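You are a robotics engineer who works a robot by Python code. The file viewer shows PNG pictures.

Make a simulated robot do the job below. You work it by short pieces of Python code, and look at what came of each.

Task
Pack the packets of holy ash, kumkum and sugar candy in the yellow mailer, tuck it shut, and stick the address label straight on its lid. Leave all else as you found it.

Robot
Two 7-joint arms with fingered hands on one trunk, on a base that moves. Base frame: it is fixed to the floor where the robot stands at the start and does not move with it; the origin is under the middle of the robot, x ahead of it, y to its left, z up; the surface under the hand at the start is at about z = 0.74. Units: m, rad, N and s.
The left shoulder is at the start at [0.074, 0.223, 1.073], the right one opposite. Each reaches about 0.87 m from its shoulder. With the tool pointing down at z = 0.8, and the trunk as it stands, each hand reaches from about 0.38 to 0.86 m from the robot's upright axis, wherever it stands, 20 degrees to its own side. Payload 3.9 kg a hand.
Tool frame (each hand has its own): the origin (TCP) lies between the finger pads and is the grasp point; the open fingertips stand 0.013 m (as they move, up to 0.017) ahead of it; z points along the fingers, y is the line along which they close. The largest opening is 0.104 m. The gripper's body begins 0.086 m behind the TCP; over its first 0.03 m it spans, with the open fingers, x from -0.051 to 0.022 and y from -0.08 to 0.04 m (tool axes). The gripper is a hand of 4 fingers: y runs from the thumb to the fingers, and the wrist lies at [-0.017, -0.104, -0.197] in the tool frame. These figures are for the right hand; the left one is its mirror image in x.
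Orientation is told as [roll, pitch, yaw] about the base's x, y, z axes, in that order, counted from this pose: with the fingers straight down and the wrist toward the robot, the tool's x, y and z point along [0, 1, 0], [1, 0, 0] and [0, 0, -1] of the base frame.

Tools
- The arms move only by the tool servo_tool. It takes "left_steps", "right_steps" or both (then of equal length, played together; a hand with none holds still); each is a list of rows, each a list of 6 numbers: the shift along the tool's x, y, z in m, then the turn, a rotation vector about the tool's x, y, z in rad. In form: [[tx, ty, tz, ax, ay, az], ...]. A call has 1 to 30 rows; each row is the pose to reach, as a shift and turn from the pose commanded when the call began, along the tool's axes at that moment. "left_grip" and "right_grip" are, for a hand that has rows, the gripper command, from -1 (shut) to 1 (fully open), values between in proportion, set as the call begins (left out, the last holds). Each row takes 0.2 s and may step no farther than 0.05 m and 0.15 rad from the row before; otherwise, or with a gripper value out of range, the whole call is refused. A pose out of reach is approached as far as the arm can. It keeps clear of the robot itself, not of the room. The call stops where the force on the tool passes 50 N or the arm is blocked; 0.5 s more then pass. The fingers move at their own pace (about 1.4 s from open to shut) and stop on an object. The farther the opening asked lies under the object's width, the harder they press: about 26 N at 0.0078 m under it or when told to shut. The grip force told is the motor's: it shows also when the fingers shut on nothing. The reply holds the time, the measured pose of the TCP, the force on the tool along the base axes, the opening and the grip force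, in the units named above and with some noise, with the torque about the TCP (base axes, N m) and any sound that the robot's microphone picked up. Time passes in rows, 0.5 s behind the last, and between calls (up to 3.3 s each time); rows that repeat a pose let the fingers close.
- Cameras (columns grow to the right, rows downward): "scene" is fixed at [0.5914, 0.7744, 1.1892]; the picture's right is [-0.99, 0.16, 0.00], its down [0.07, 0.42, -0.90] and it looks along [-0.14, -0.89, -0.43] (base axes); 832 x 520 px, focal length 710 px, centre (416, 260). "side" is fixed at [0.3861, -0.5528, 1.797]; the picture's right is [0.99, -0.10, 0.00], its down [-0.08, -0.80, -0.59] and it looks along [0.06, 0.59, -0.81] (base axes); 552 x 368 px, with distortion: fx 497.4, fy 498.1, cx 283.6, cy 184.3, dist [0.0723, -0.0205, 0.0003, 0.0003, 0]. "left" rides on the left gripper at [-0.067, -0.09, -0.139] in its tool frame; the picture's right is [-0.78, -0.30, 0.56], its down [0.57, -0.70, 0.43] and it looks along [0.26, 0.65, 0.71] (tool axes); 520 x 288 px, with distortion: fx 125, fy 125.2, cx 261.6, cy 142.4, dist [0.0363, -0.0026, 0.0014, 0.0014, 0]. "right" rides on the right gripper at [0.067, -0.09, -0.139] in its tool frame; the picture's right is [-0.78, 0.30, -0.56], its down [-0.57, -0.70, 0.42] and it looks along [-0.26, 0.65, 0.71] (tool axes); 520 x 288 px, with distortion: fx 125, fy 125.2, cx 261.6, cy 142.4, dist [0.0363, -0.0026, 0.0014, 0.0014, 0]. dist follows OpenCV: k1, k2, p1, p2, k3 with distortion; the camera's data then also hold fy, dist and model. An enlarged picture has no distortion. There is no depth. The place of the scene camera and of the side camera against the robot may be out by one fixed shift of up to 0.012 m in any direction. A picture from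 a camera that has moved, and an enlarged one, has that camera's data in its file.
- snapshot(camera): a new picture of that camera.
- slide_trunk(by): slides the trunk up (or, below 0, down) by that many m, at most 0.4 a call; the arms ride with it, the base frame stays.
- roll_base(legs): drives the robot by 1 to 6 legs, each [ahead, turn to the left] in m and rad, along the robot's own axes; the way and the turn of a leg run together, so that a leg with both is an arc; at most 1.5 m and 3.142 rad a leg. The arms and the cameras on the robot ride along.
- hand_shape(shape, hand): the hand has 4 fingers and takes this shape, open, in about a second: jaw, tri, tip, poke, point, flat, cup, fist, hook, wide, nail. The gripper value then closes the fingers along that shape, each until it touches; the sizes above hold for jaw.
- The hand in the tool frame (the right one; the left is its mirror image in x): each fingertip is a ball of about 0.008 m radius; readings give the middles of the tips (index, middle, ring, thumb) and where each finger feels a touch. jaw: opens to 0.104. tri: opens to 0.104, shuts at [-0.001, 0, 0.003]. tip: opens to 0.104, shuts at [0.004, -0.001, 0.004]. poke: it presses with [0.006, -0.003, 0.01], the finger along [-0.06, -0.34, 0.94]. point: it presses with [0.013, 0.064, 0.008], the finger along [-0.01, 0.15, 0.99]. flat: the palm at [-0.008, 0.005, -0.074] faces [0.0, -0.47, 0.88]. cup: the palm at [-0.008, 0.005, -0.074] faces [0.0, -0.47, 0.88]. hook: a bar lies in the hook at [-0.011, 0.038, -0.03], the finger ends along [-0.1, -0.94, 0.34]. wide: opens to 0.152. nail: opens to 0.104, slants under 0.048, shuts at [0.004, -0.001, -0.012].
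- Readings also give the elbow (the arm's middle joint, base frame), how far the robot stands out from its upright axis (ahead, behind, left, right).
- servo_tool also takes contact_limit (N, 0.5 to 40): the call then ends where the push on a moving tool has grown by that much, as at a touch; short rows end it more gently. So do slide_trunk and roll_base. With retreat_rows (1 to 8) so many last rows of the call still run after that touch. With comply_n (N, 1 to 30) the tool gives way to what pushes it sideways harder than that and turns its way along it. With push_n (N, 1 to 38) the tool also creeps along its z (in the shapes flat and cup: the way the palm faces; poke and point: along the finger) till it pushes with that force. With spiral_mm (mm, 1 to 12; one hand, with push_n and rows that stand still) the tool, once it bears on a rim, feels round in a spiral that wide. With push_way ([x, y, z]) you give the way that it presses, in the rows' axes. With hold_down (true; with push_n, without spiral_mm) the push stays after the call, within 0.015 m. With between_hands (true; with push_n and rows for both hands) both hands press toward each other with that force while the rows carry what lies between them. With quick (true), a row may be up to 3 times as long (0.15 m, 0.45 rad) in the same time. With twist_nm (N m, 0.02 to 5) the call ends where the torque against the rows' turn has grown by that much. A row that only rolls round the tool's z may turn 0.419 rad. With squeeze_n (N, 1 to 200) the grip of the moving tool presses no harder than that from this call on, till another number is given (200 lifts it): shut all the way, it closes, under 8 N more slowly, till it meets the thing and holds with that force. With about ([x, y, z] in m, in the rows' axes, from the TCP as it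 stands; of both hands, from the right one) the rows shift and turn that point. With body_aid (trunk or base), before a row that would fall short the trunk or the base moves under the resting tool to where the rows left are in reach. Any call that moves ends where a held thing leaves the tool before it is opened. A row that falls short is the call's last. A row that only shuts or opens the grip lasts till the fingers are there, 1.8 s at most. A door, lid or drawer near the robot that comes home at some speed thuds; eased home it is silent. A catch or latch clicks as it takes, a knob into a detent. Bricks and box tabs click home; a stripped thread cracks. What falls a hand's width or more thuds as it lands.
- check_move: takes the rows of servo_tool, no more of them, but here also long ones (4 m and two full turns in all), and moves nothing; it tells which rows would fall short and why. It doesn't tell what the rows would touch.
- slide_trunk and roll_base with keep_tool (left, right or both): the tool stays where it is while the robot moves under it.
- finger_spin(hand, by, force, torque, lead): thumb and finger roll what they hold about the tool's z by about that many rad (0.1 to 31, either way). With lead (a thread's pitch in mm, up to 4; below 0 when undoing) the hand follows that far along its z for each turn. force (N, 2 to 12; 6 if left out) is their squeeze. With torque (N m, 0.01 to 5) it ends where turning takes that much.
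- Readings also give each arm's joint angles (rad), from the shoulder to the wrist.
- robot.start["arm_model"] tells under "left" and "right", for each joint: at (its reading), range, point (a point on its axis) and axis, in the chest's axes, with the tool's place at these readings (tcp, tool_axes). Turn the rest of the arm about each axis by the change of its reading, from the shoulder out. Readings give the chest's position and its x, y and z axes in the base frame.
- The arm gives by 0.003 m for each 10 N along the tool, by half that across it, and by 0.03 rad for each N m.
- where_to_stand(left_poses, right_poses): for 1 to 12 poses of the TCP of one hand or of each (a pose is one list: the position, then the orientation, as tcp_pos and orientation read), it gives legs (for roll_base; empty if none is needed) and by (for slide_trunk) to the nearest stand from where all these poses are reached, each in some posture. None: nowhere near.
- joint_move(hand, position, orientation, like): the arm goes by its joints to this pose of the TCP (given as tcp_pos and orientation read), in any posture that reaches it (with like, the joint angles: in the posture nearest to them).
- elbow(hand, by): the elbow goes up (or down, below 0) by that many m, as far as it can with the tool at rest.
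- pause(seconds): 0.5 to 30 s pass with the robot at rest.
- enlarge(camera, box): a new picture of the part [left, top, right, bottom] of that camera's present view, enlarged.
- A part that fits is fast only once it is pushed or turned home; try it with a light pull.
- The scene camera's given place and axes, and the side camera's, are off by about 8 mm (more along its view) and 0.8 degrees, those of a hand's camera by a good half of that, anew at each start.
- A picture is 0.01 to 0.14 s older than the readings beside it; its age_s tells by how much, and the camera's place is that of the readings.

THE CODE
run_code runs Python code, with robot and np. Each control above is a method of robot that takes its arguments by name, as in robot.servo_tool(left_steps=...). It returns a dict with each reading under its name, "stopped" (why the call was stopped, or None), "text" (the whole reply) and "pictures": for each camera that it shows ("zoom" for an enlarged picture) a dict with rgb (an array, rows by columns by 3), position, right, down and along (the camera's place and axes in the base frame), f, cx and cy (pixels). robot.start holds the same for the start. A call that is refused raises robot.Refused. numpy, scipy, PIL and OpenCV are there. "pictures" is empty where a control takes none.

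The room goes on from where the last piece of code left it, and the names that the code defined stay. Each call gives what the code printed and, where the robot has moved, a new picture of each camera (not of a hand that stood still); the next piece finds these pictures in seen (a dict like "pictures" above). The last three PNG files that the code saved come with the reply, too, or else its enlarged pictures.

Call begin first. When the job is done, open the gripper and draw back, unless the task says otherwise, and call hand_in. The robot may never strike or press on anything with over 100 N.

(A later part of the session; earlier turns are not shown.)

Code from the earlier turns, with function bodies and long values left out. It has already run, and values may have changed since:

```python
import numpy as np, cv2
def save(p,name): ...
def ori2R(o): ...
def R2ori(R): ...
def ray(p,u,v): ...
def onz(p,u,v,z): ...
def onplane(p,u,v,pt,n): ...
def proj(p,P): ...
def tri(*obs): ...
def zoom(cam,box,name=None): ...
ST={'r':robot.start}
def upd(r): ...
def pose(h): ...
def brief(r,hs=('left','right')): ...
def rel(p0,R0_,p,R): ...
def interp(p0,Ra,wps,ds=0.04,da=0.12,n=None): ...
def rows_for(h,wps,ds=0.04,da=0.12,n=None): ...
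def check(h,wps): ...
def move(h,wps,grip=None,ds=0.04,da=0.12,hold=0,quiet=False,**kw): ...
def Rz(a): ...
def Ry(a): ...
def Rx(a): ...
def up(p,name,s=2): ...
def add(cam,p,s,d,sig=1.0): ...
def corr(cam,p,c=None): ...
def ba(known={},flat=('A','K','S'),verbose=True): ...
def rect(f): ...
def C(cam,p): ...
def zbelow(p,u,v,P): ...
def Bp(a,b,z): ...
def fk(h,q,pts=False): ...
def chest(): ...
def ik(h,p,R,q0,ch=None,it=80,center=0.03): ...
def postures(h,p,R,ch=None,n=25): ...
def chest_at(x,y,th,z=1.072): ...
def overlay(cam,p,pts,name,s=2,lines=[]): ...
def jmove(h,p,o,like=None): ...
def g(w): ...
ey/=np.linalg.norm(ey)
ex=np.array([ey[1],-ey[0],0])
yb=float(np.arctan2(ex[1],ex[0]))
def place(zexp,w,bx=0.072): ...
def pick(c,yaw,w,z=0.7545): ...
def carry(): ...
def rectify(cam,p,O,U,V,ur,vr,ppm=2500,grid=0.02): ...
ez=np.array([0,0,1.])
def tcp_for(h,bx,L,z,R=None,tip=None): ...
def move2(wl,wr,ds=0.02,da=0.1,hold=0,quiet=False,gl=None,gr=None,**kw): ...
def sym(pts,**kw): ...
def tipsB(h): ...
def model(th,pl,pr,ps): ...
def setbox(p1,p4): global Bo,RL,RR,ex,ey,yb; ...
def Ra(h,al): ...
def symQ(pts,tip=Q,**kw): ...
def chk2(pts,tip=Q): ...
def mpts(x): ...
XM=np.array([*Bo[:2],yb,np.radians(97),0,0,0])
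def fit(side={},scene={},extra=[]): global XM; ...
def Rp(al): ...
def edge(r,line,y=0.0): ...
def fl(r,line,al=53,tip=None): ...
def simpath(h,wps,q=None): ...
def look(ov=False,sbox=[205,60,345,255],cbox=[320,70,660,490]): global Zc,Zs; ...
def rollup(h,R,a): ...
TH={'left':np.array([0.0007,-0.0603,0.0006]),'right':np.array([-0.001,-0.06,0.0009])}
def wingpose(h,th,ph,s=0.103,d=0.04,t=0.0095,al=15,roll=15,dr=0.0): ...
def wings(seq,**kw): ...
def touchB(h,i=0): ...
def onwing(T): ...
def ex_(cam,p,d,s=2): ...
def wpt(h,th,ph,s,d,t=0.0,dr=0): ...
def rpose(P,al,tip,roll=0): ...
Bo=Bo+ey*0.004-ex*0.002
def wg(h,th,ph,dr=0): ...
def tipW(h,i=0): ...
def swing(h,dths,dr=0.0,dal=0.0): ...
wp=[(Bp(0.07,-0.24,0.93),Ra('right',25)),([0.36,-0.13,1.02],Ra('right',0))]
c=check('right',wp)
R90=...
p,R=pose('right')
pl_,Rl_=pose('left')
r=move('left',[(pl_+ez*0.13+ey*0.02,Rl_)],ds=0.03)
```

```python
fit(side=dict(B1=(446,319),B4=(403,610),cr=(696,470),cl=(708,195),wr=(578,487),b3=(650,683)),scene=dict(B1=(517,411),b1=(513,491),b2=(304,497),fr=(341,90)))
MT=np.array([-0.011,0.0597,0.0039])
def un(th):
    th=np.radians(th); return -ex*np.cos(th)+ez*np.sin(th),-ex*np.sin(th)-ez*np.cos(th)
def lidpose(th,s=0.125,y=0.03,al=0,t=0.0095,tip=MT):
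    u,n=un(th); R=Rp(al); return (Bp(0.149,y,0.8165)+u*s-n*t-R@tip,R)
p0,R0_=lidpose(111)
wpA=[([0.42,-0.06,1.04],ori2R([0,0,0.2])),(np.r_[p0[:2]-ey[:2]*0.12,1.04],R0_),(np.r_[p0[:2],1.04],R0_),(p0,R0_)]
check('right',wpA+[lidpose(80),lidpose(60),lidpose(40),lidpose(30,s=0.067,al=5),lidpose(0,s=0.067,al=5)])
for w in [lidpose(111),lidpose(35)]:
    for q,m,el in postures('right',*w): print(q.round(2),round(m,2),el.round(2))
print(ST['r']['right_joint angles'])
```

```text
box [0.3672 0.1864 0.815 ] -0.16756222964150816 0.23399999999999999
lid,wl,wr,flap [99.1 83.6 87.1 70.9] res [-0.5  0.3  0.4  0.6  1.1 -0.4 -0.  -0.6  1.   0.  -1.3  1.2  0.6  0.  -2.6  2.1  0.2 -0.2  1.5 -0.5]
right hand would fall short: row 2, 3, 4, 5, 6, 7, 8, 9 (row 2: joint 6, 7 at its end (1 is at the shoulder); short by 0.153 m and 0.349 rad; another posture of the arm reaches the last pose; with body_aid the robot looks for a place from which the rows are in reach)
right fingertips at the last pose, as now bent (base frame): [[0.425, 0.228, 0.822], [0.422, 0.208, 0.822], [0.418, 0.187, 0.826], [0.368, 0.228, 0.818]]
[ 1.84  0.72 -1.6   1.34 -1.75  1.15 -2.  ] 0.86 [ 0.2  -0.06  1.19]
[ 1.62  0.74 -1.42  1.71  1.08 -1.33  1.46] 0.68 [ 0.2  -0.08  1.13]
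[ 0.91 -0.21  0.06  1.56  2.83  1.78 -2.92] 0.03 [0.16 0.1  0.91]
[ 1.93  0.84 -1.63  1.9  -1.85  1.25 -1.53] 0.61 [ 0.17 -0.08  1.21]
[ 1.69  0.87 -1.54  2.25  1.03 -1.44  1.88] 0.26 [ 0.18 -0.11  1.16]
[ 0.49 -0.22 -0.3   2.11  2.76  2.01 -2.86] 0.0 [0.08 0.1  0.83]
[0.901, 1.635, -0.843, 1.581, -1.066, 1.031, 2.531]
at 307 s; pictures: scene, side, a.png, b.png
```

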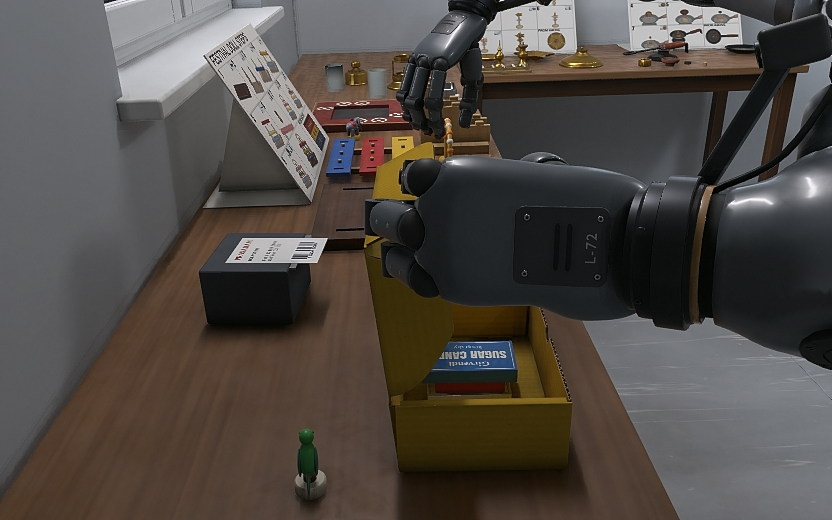

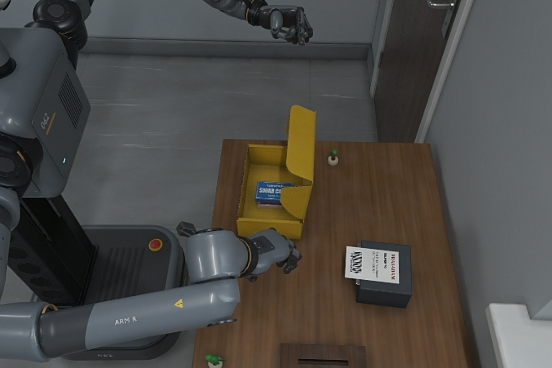

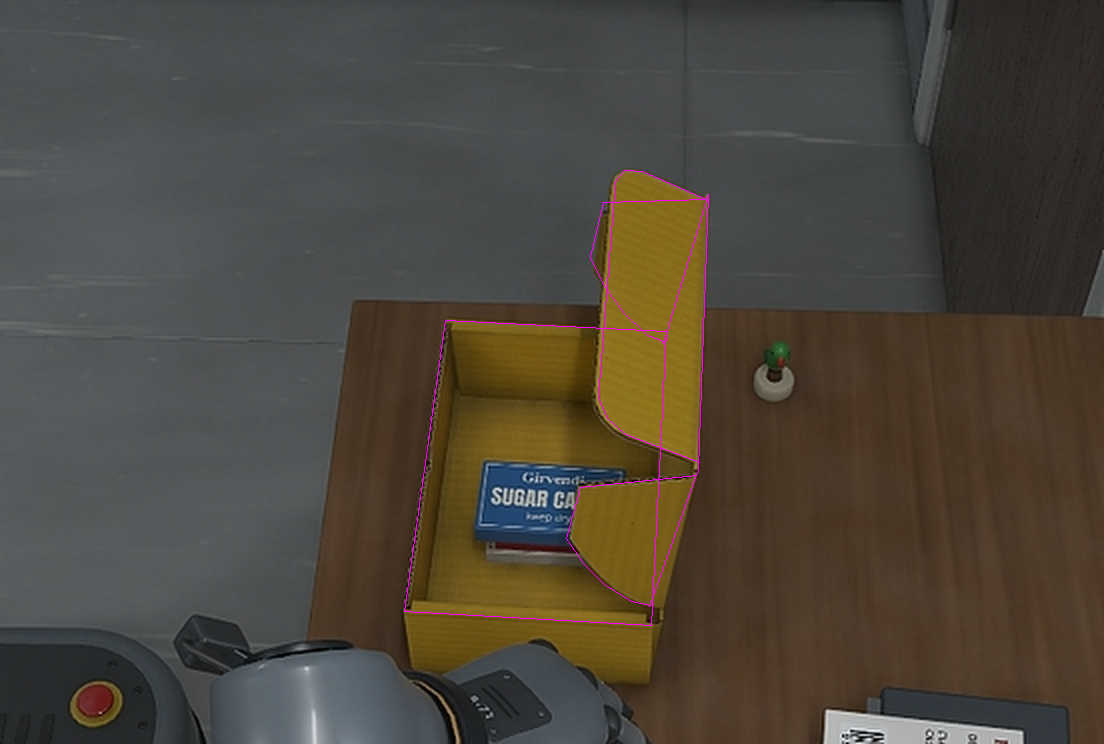

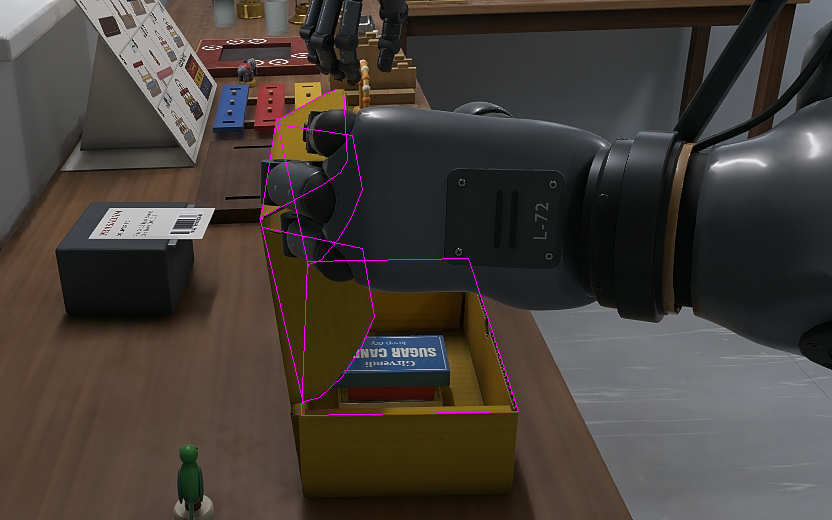

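```python
r=move('right',[([0.42,-0.14,1.03],ori2R([0,0,0.6]))])
q,e,m,el=ik('right',[0.44,-0.12,1.04],ori2R([0,0,yb]),[1.4,1.3,-1.3,1.7,-1.7,1.2,-2.3],center=0.02); print(q,e,m,el)
jmove('right',[0.44,-0.12,1.04],[0,0,yb],q)
check('right',wpA[1:]+[lidpose(80),lidpose(60),lidpose(40),lidpose(30,s=0.067,al=5),lidpose(0,s=0.067,al=5)])
RLh=rollup('left',Ra('left',20),20); Rb=ori2R([0,0,yb-np.pi/2])
wl=[(tcp_for('left',0.02,0.20,0.90,RLh,TH['left']),RLh),(tcp_for('left',0.02,0.113,0.822,RLh,TH['left']),RLh)]
check('left',wl+[(tcp_for('left',0.02,0.20,0.90,RLh,TH['left']),RLh),(Bp(0.18,0.22,0.92),Rb),(Bp(0.19,0.05,0.80),Rb)])
print(ST['r']['left_joint angles'])
for q,m,el in postures('left',Bp(0.19,0.05,0.80),Rb): print(q.round(2),round(m,2),el.round(2))
```

```text
t=307.7 stopped=None
 right: p=[0.4191, -0.1388, 1.0304] o=[0.004, -0.001, 0.603] F=[-1.0, -1.0, -0.8] T=[0.01, -0.01, 0.0] w=0.0386 ff=0.0
[ 1.5293  1.59   -1.2135  1.5783 -1.5508  1.2009 -2.7023] 6.206335383118183e-17 0.29967930770640105 [ 0.0181 -0.2321  1.1694]
t=313.6 stopped=None
 right: p=[0.4402, -0.1201, 1.0401] o=[-0.002, 0.0, -0.169] F=[-0.6, 0.3, 0.4] T=[0.02, 0.01, 0.02] w=0.0386 ff=0.1
[1.464, 1.58, -1.131, 1.58, -1.574, 1.222, -2.698]
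every row is in reach
right fingertips at the last pose, as now bent (base frame): [[0.425, 0.228, 0.824], [0.421, 0.208, 0.824], [0.418, 0.187, 0.828], [0.367, 0.228, 0.82]]
every row is in reach
left fingertips at the last pose, as now bent (base frame): [[0.556, 0.205, 0.797], [0.575, 0.206, 0.846], [0.594, 0.205, 0.854], [0.557, 0.208, 0.84]]
[1.353, 1.73, -1.37, 2.089, 2.513, 0.12, 0.597]
[ 1.28  0.3  -0.74  0.68  1.59 -1.39 -1.17] 0.62 [0.27 0.44 1.02]
[ 1.38 -0.07  0.61  0.4   0.27 -1.58 -1.43] 0.33 [0.25 0.36 1.03]
[ 1.53 -0.14  1.99  0.62  2.16  1.56  1.22] 0.26 [0.25 0.35 1.04]
[ 1.44  0.25 -1.99  0.15 -0.21  1.34  1.48] 0.12 [0.27 0.41 1.02]
at 314 s; pictures: scene, right, side
```

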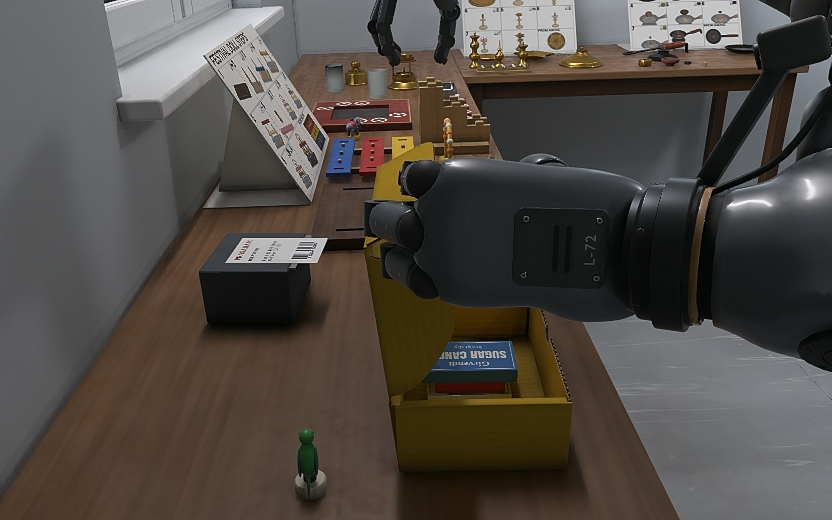

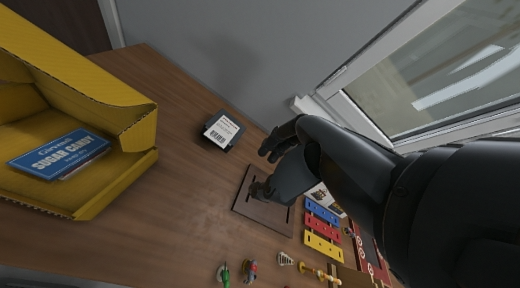

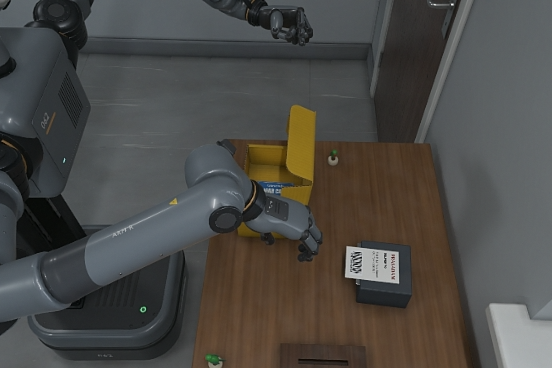

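```python
r=upd(robot.hand_shape(shape='jaw',hand='left'))
r=move('left',[wl[0],(tcp_for('left',0.02,0.112,0.845,RLh,TH['left']),RLh)],ds=0.02,hold=1)
r=move('left',[(tcp_for('left',0.02,0.112,0.812,RLh,TH['left']),RLh)],ds=0.002,contact_limit=5)
print(tipsB('left'))
r=move('right',wpA[1:3],grip=1,ds=0.03,hold=1)
r=move('right',wpA[3:],ds=0.01,contact_limit=3)
print(tipsB('right'),r['right_joint angles'])
look(True)
```

```text
t=318.0 stopped=None
 left: p=[0.4658, 0.3033, 0.851] o=[-1.242, -0.114, 0.164] F=[0.5, 0.3, 0.6] T=[-0.01, -0.04, 0.03] w=0.1026 ff=0.0
t=322.1 stopped=stopped in row 16 (left hand): the force on the tool changed by as much as was asked; the commanded pose now lies on the row's line, as far along as the tool got
 left: p=[0.4643, 0.3031, 0.8257] o=[-1.246, -0.103, 0.164] F=[-1.1, -0.4, 4.4] T=[-0.06, 0.29, 0.03] w=0.0948 ff=0.0
  > left_touch: [-, -, -, [0.0067, -0.059, 0.0012]]
[[0.1316 0.1431 0.842 ]
 [0.1346 0.1509 0.8202]
 [0.1323 0.1624 0.799 ]
 [0.0194 0.1108 0.8206]]
t=325.4 stopped=None
 right: p=[0.5162, 0.2025, 1.0402] o=[-0.001, 0.0, -0.169] F=[-0.4, 0.2, 0.1] T=[-0.02, 0.0, -0.02] w=0.0961 ff=0.0
  > left_touch: [-, -, -, [0.0059, -0.0558, -0.0002]]
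t=331.1 stopped=None
 right: p=[0.5156, 0.204, 0.9342] o=[-0.001, 0.0, -0.169] F=[-0.4, 0.0, 0.3] T=[-0.01, -0.03, -0.03] w=0.0956 ff=0.0
  > left_touch: [-, -, -, [0.0064, -0.0546, 0.0014]]
[[0.2011 0.0537 0.9306]
 [0.2032 0.0315 0.9297]
 [0.2033 0.0066 0.9336]
 [0.0832 0.043  0.9334]] [1.648, 0.703, -1.309, 1.342, -1.96, 1.304, -2.042]
at 332 s; pictures: scene, right, left, side, a.png, b.png
```

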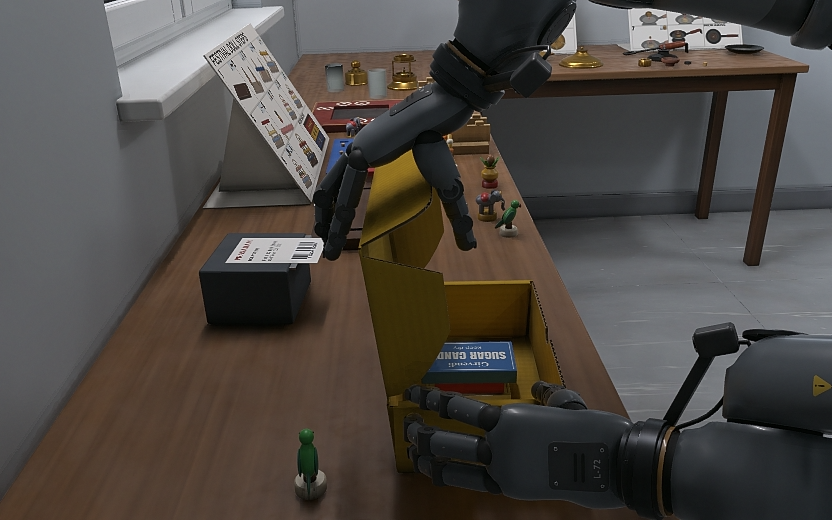

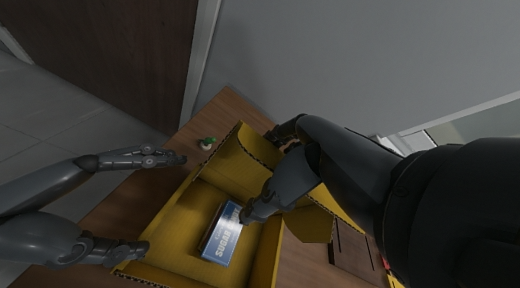

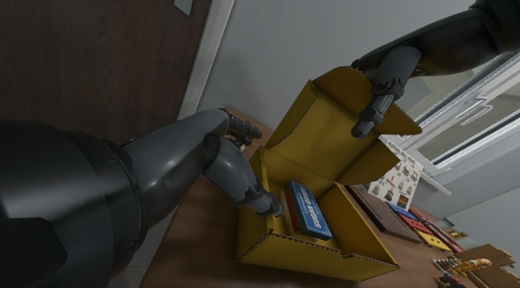

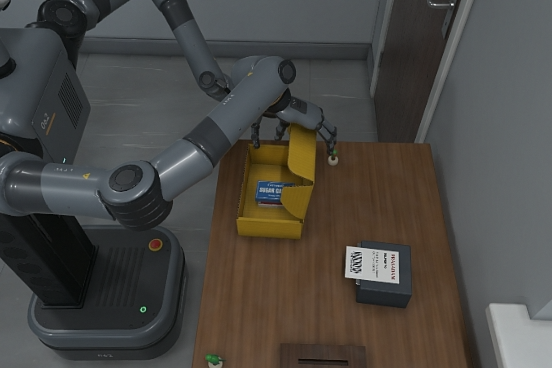

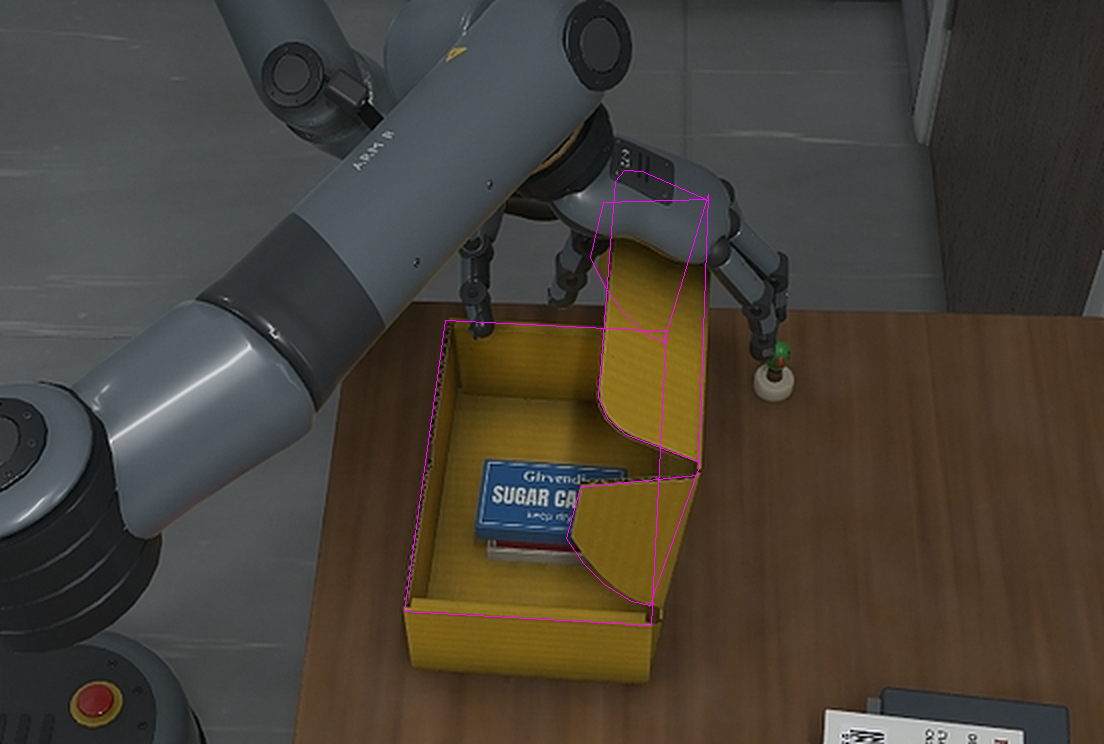

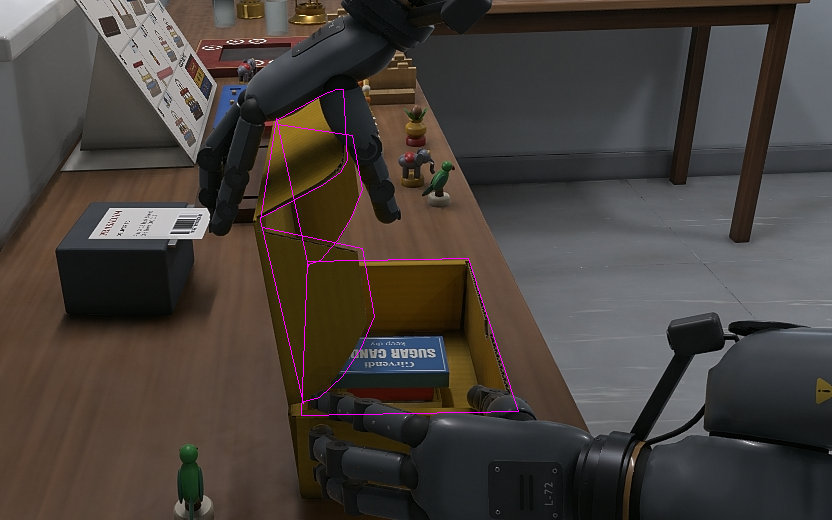

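```python
r=move('right',[lidpose(t) for t in (105,98,90,82,75,68,61)],ds=0.004,hold=4,contact_limit=6)
brief(r,('left',)); print(tipsB('right'))
XM[3]=np.radians(58); look(True,cbox=[340,200,640,490])
zl=zoom('left',[220,100,420,288]); up(zl,'c.png')
```

```text
t=342.1 stopped=None
 right: p=[0.4115, 0.2191, 0.9329] o=[0.0, -0.001, -0.171] F=[2.4, -1.3, 1.0] T=[-0.02, -0.06, -0.08] w=0.1011 ff=0.1
  > left_touch: [-, -, -, [0.0058, -0.0552, -0.0004]]
  > right_touch: [[0.0121, 0.0439, 0.0082], -, -, -]
t=342.1 stopped=None
 left: p=[0.4629, 0.3024, 0.8256] o=[-1.241, -0.105, 0.163] F=[-0.8, -0.3, 4.7] T=[-0.03, 0.27, -0.03] w=0.0929 ff=0.1
  > left_touch: [-, -, -, [0.0058, -0.0552, -0.0004]]
  > right_touch: [[0.0121, 0.0439, 0.0082], -, -, -]
[[ 0.0883  0.0506  0.9275]
 [ 0.0979  0.028   0.9284]
 [ 0.0981  0.004   0.9324]
 [-0.0232  0.0395  0.932 ]]
at 344 s; pictures: scene, right, side, a.png, b.png, c.png
```

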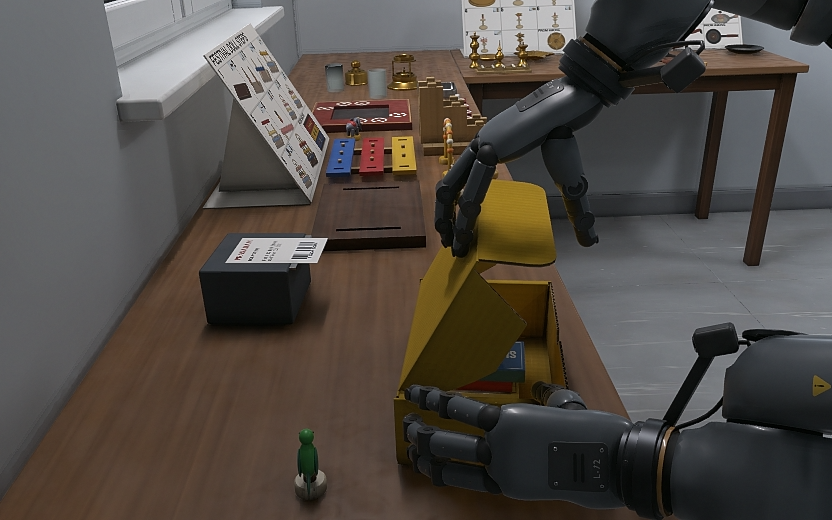

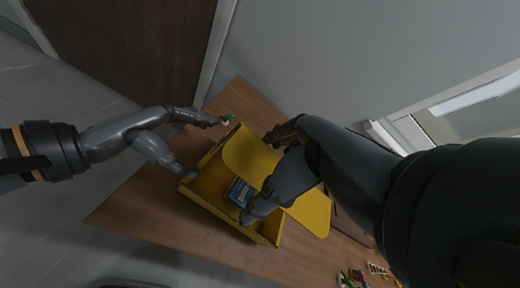

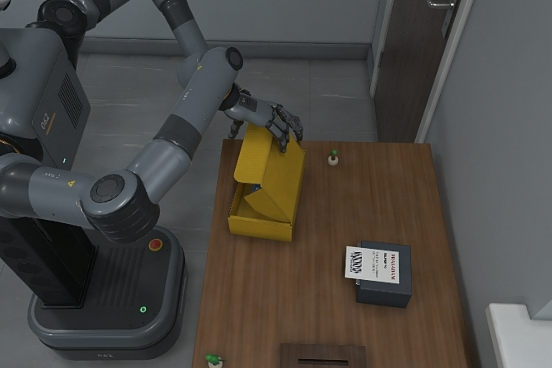

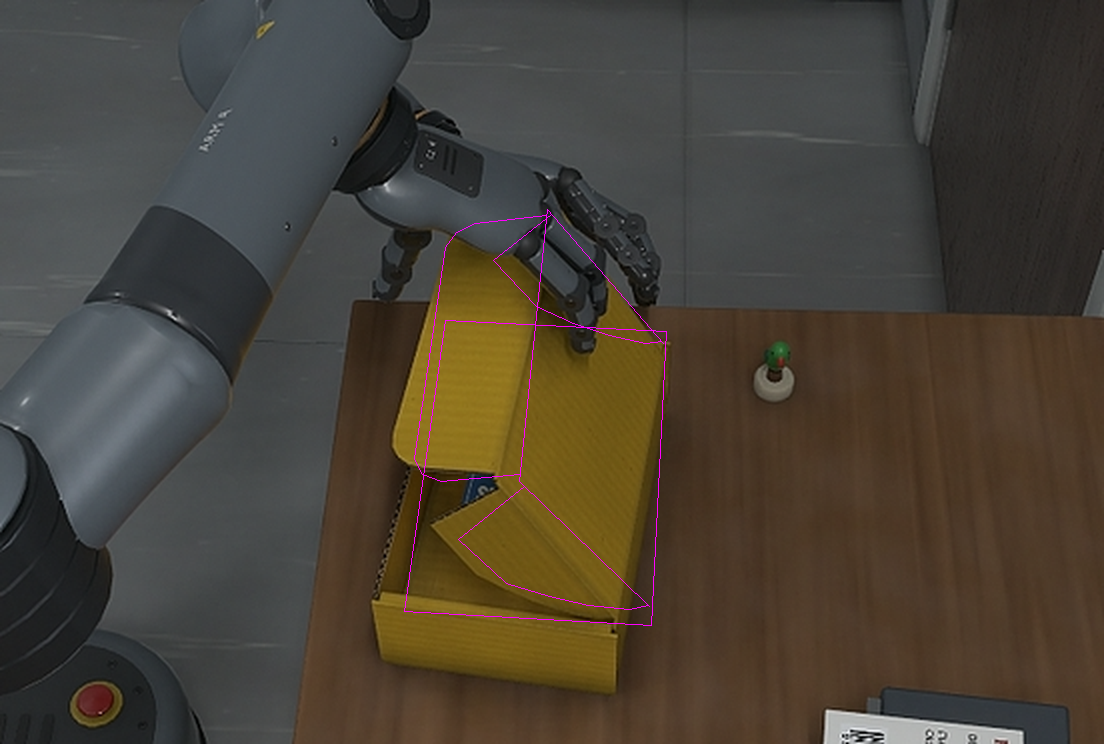

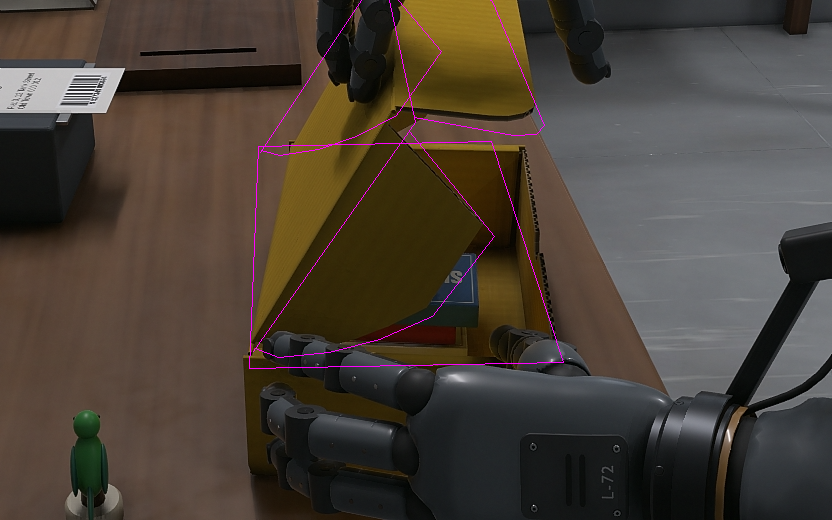

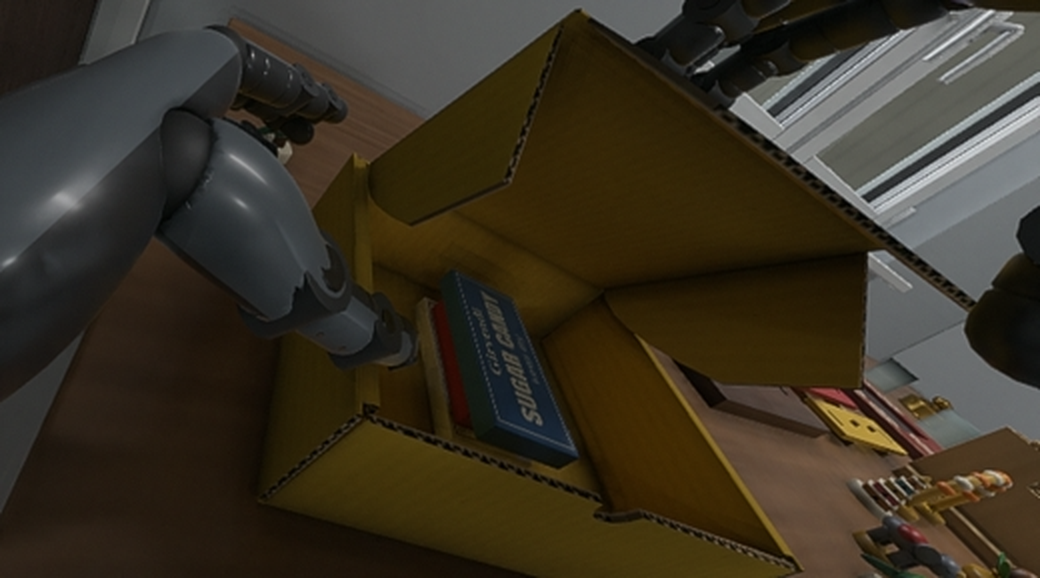

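```python
fit(side=dict(B4=(371,600),cr=(497,477),wr=(432,525),b3=(615,691),b4=(381,659)),scene=dict(B4=(525,146),cl=(394,109),b2=(251,473),wl=(481,219)),extra=ex_('left',zl,dict(B1=(364,413),b1=(259,499),B4=(802,571))))
print(tipsB('right'),tipsB('left')[3],touchB('right'))
r=move('right',swing('right',[5,10,16],dr=0.002),ds=0.003,hold=4,contact_limit=6)
brief(r,('left',)); print(tipsB('right'))
XM[3]=np.radians(45); look(True,cbox=[340,200,640,490])
zl=zoom('left',[220,100,420,288]); up(zl,'c.png')
```

```text
box [0.3591 0.1945 0.815 ] -0.2672786010006763 0.234
lid,wl,wr,flap [62.  88.2 87.7 70.9] res [ 0.  -0.4  0.4 -0.4 -0.4 -0.1 -1.2  1.6  0.1  0.9  0.5 -0.6 -0.3  1.2  0.5  1.6  0.1 -0.   0.4 -1.   0.4  0.2  1.3 -1.3]
[[ 0.0927  0.0535  0.9275]
 [ 0.1045  0.0319  0.9284]
 [ 0.1071  0.0081  0.9324]
 [-0.0171  0.0313  0.932 ]] [0.0215 0.107  0.8198] [0.0865 0.0538 0.9247]
t=350.5 stopped=None
 right: p=[0.3849, 0.2271, 0.9119] o=[0.0, -0.001, -0.171] F=[0.8, 0.1, 1.6] T=[0.0, -0.06, -0.03] w=0.1004 ff=0.1
  > left_touch: [-, -, -, [0.0058, -0.0551, -0.0001]]
  > right_touch: [[0.0115, 0.0468, 0.0091], -, -, -]
t=350.5 stopped=None
 left: p=[0.463, 0.3025, 0.8255] o=[-1.243, -0.108, 0.165] F=[-1.2, -0.3, 4.3] T=[-0.01, 0.25, 0.02] w=0.0926 ff=0.1
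  > left_touch: [-, -, -, [0.0058, -0.0551, -0.0001]]
  > right_touch: [[0.0115, 0.0468, 0.0091], -, -, -]
[[ 0.0665  0.0559  0.9078]
 [ 0.0768  0.0326  0.9074]
 [ 0.0794  0.0087  0.9114]
 [-0.0449  0.032   0.911 ]]
at 352 s; pictures: scene, right, side, a.png, b.png, c.png
```

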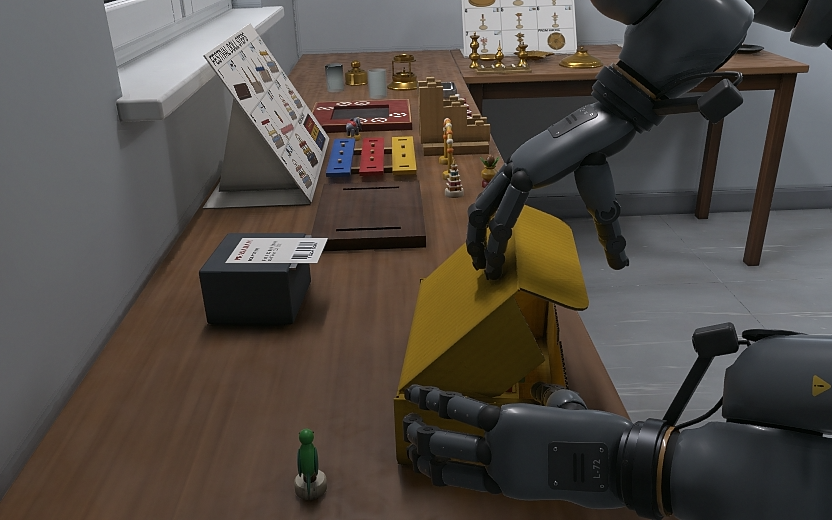

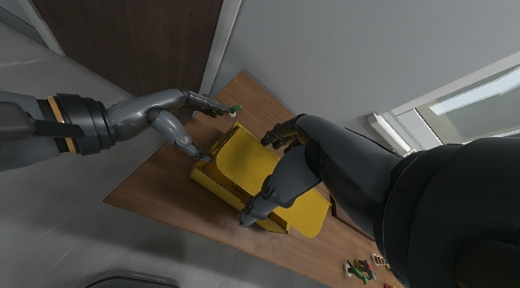

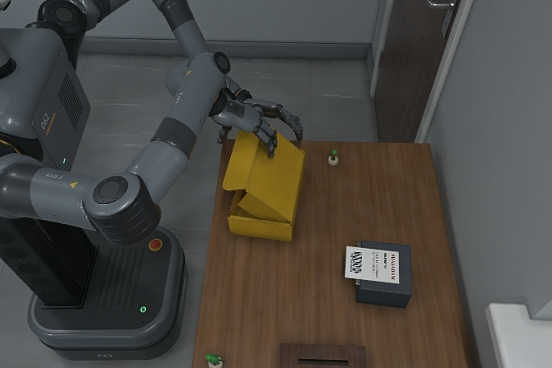

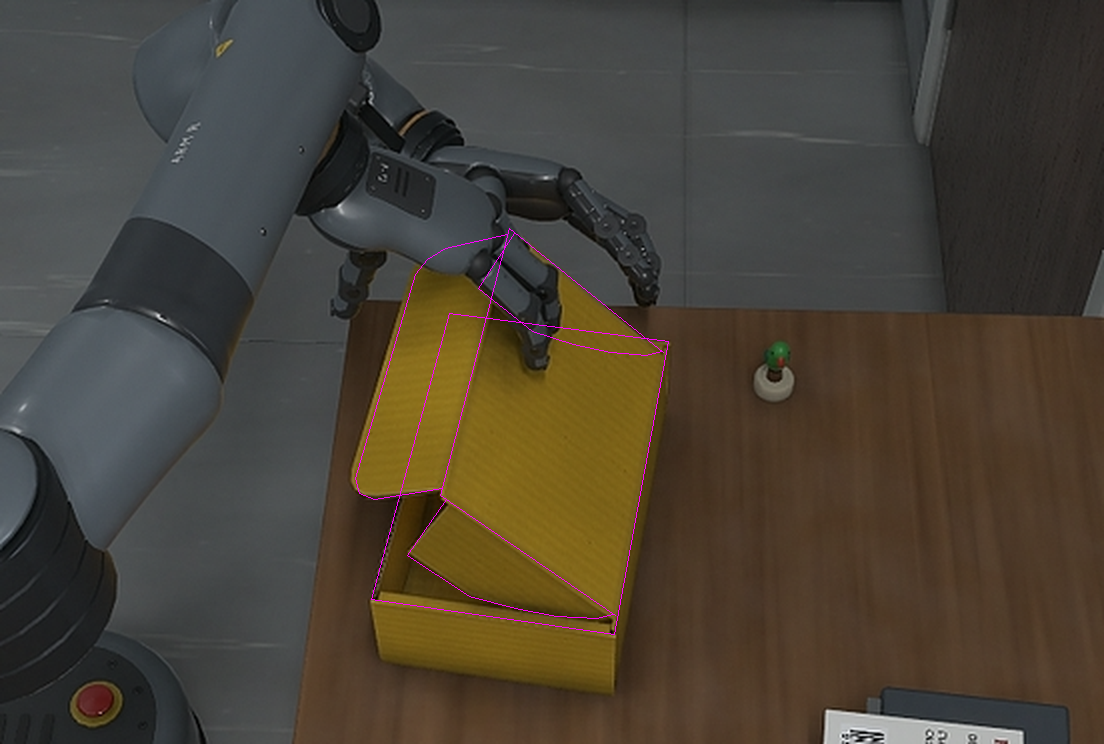

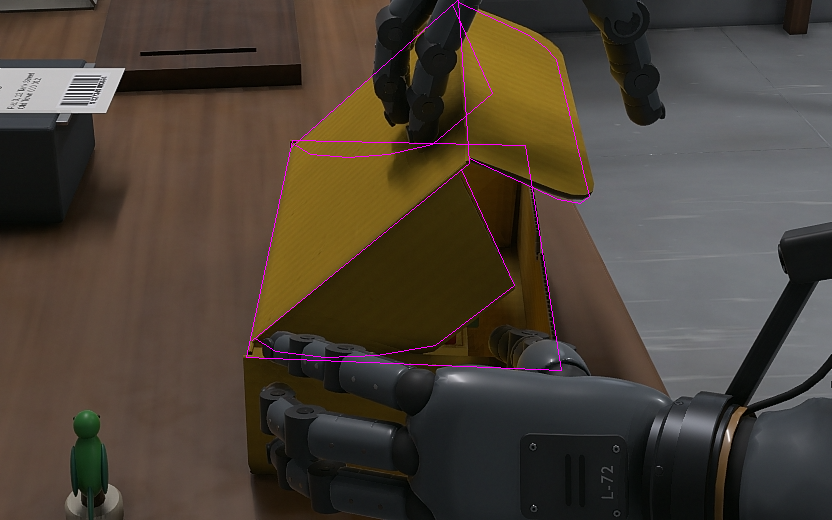

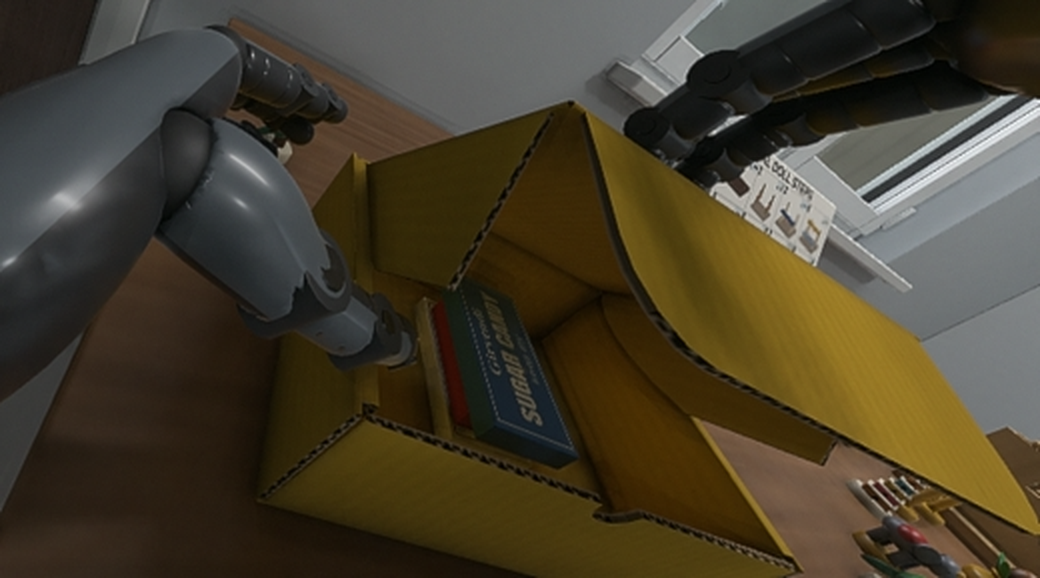

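```python
p,R=pose('left')
r=move('left',[(p+ez*0.008,R),(p+ez*0.012+ey*0.05,R)],ds=0.006,quiet=True)
r=move('right',swing('right',[4,8],dr=0.001),ds=0.003,hold=2,contact_limit=6)
Rb=ori2R([0,0,yb-np.pi/2]); 
# turn so index and thumb lie on one line along the back wall
IL=np.array([-0.012,0.0594,0.0029]); 
for a in (0.105,-0.105):
    R_=Rz(a)@Rb; print(a,(R_@IL)@ex,(R_@TH['left'])@ex)
    if abs((R_@IL)@ex-(R_@TH['left'])@ex)<0.003: Rb2=R_
wl=[(Bp(0.10,0.22,0.92),R),(Bp(0.17,0.20,0.93),Rb2),(Bp(0.19,0.03,0.90),Rb2),(Bp(0.185,0.02,0.795),Rb2)]
c=check('left',wl)
if 'every row' in c['text']:
    r=move('left',wl,grip=1,ds=0.02,hold=1); print(tipsB('left'),r['left_joint angles']); brief(r,('right',))
XM[3]=np.radians(37); look(True,cbox=[340,200,640,490])
```

```text
t=359.3 stopped=None
 right: p=[0.3744, 0.2305, 0.8982] o=[0.0, -0.002, -0.171] F=[0.1, -0.8, 0.3] T=[-0.07, -0.04, -0.02] w=0.1009 ff=0.0
  > right_touch: [[0.0127, 0.0491, 0.0086], -, -, -]
0.105 -0.005708364924546353 -0.0056237274864576635
-0.105 -0.01815945658141759 0.00701601707430556
every row is in reach
left fingertips at the last pose, as now bent (base frame): [[0.521, 0.111, 0.791], [0.543, 0.104, 0.79], [0.567, 0.1, 0.794], [0.552, 0.224, 0.793]]
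t=368.7 stopped=None
 left: p=[0.5431, 0.1648, 0.7941] o=[0.002, -0.002, -1.738] F=[-0.3, 0.1, 0.3] T=[-0.03, -0.02, -0.01] w=0.0938 ff=0.1
  > right_touch: [[0.0121, 0.0455, 0.0109], -, -, -]
[[ 0.179  -0.0386  0.7911]
 [ 0.2024 -0.0394  0.7901]
 [ 0.226  -0.0364  0.7944]
 [ 0.1788  0.0801  0.7925]] [1.532, 0.342, -2.051, 0.485, -0.162, 1.133, 1.548]
t=368.7 stopped=None
 right: p=[0.3742, 0.2307, 0.8983] o=[0.0, -0.003, -0.17] F=[0.9, -0.6, 0.3] T=[-0.01, -0.01, -0.02] w=0.101 ff=0.1
  > right_touch: [[0.0121, 0.0455, 0.0109], -, -, -]
at 370 s; pictures: scene, right, left, side, a.png, b.png
```

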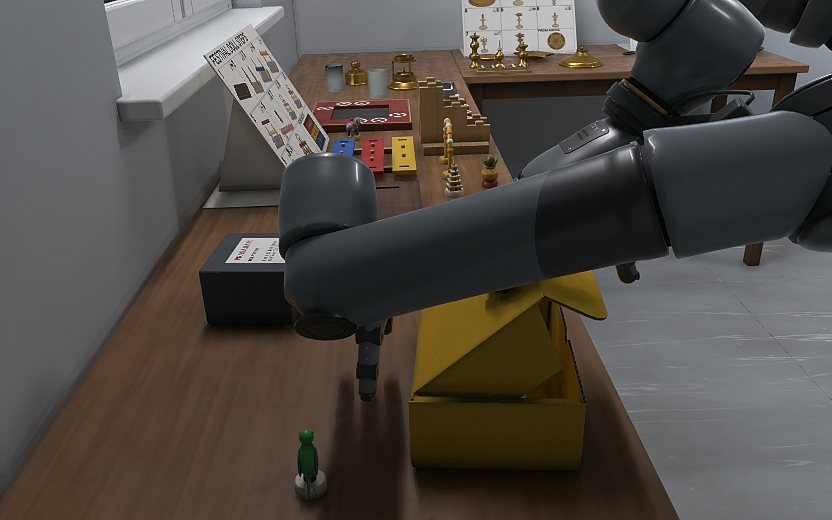

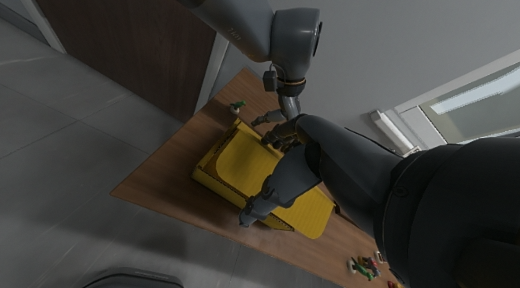

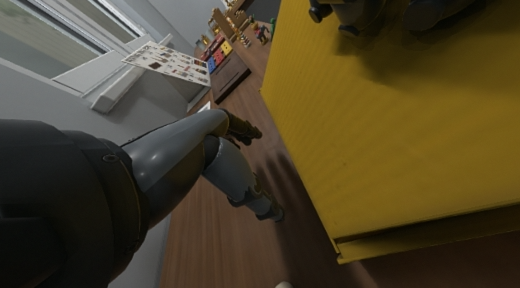

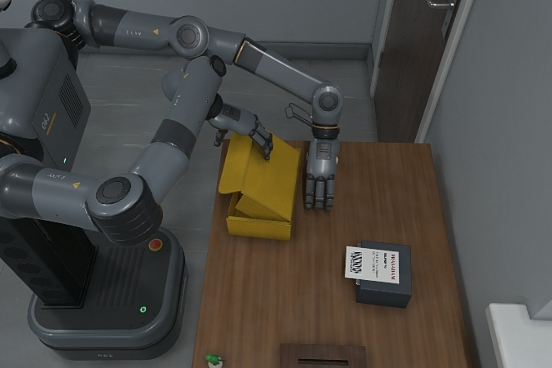

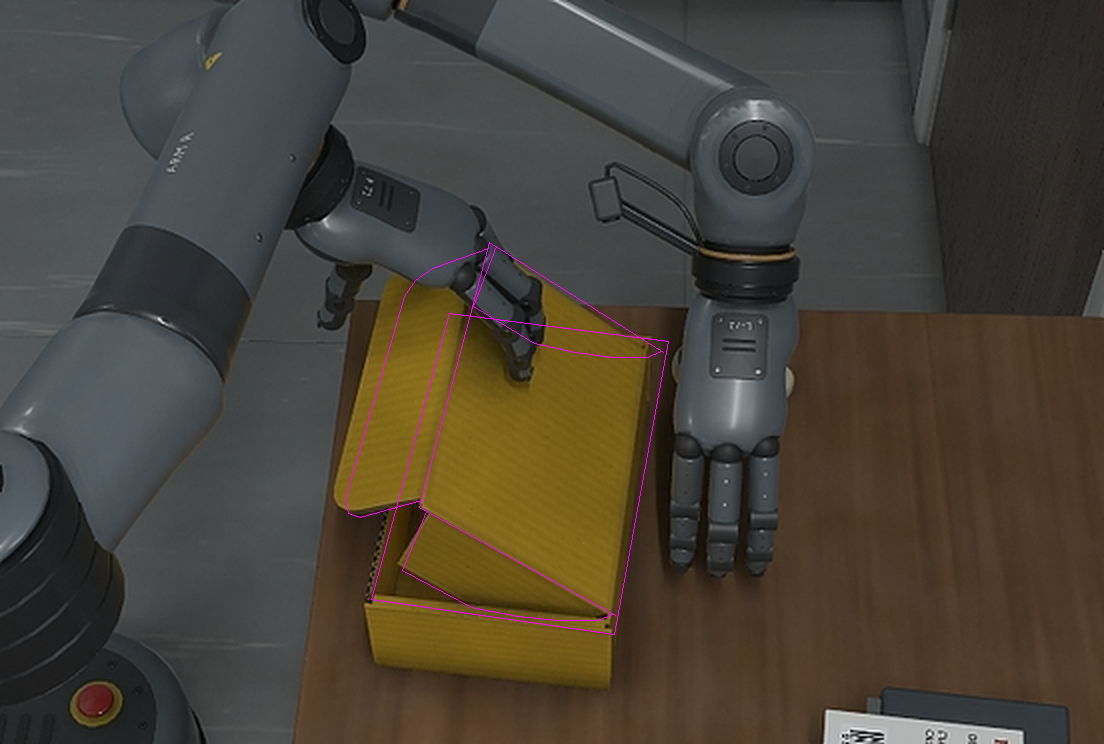

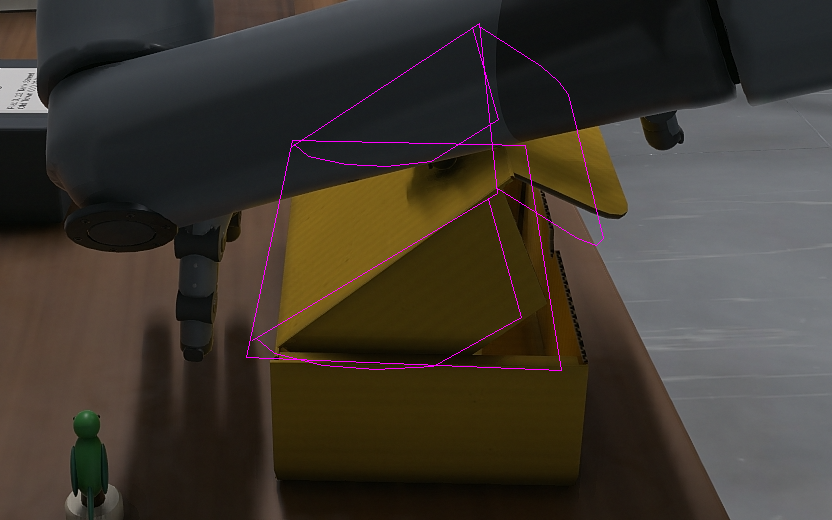

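```python
fit(side=dict(B4=(364,604),cr=(421,504),wr=(399,564),b3=(610,688),b4=(374,664)),scene=dict(B1=(588,362),cl=(513,178),b2=(276,478),b1=(578,483),wl=(545,300)))
print(tipsB('right'),touchB('right'),tipsB('left'))
Rb2=Rz(0.105)@ori2R([0,0,yb-np.pi/2])
r=move('left',[(Bp(0.180,0.02,0.795),Rb2)],ds=0.005,quiet=True)
r=move('left',[(Bp(0.166,0.02,0.795),Rb2)],ds=0.002,hold=2)
print(tipsB('left'))
look(True,cbox=[340,200,640,490])
```

```text
box [0.3504 0.1919 0.815 ] -0.222751605984471 0.23399999999999999
lid,wl,wr,flap [40.4 87.8 90.6 70.9] res [ 0.6  0.6 -0.1  0.6 -0.3 -0.1 -0.6  1.5  0.8  1.2 -0.4  3.1  0.6 -0.7  0.8  0.2 -2.   1.3  0.3 -0.1]
[[ 0.0646  0.0572  0.8943]
 [ 0.0749  0.0349  0.8939]
 [ 0.0764  0.0109  0.8979]
 [-0.0466  0.0396  0.8973]] [0.0595 0.0576 0.8875] [[ 0.1851 -0.042   0.7911]
 [ 0.2084 -0.0439  0.7901]
 [ 0.2321 -0.0419  0.7944]
 [ 0.1902  0.0765  0.7925]]
t=375.3 stopped=None
 left: p=[0.5173, 0.1743, 0.794] o=[0.002, 0.001, -1.691] F=[0.4, 0.2, -0.1] T=[-0.02, 0.02, -0.02] w=0.0938 ff=0.1
  > right_touch: [[0.0125, 0.0448, 0.0095], -, -, -]
[[ 0.1605 -0.0388  0.7908]
 [ 0.1839 -0.0395  0.7899]
 [ 0.2076 -0.0365  0.7941]
 [ 0.1601  0.0799  0.7926]]
at 377 s; pictures: scene, left, side, a.png, b.png
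```

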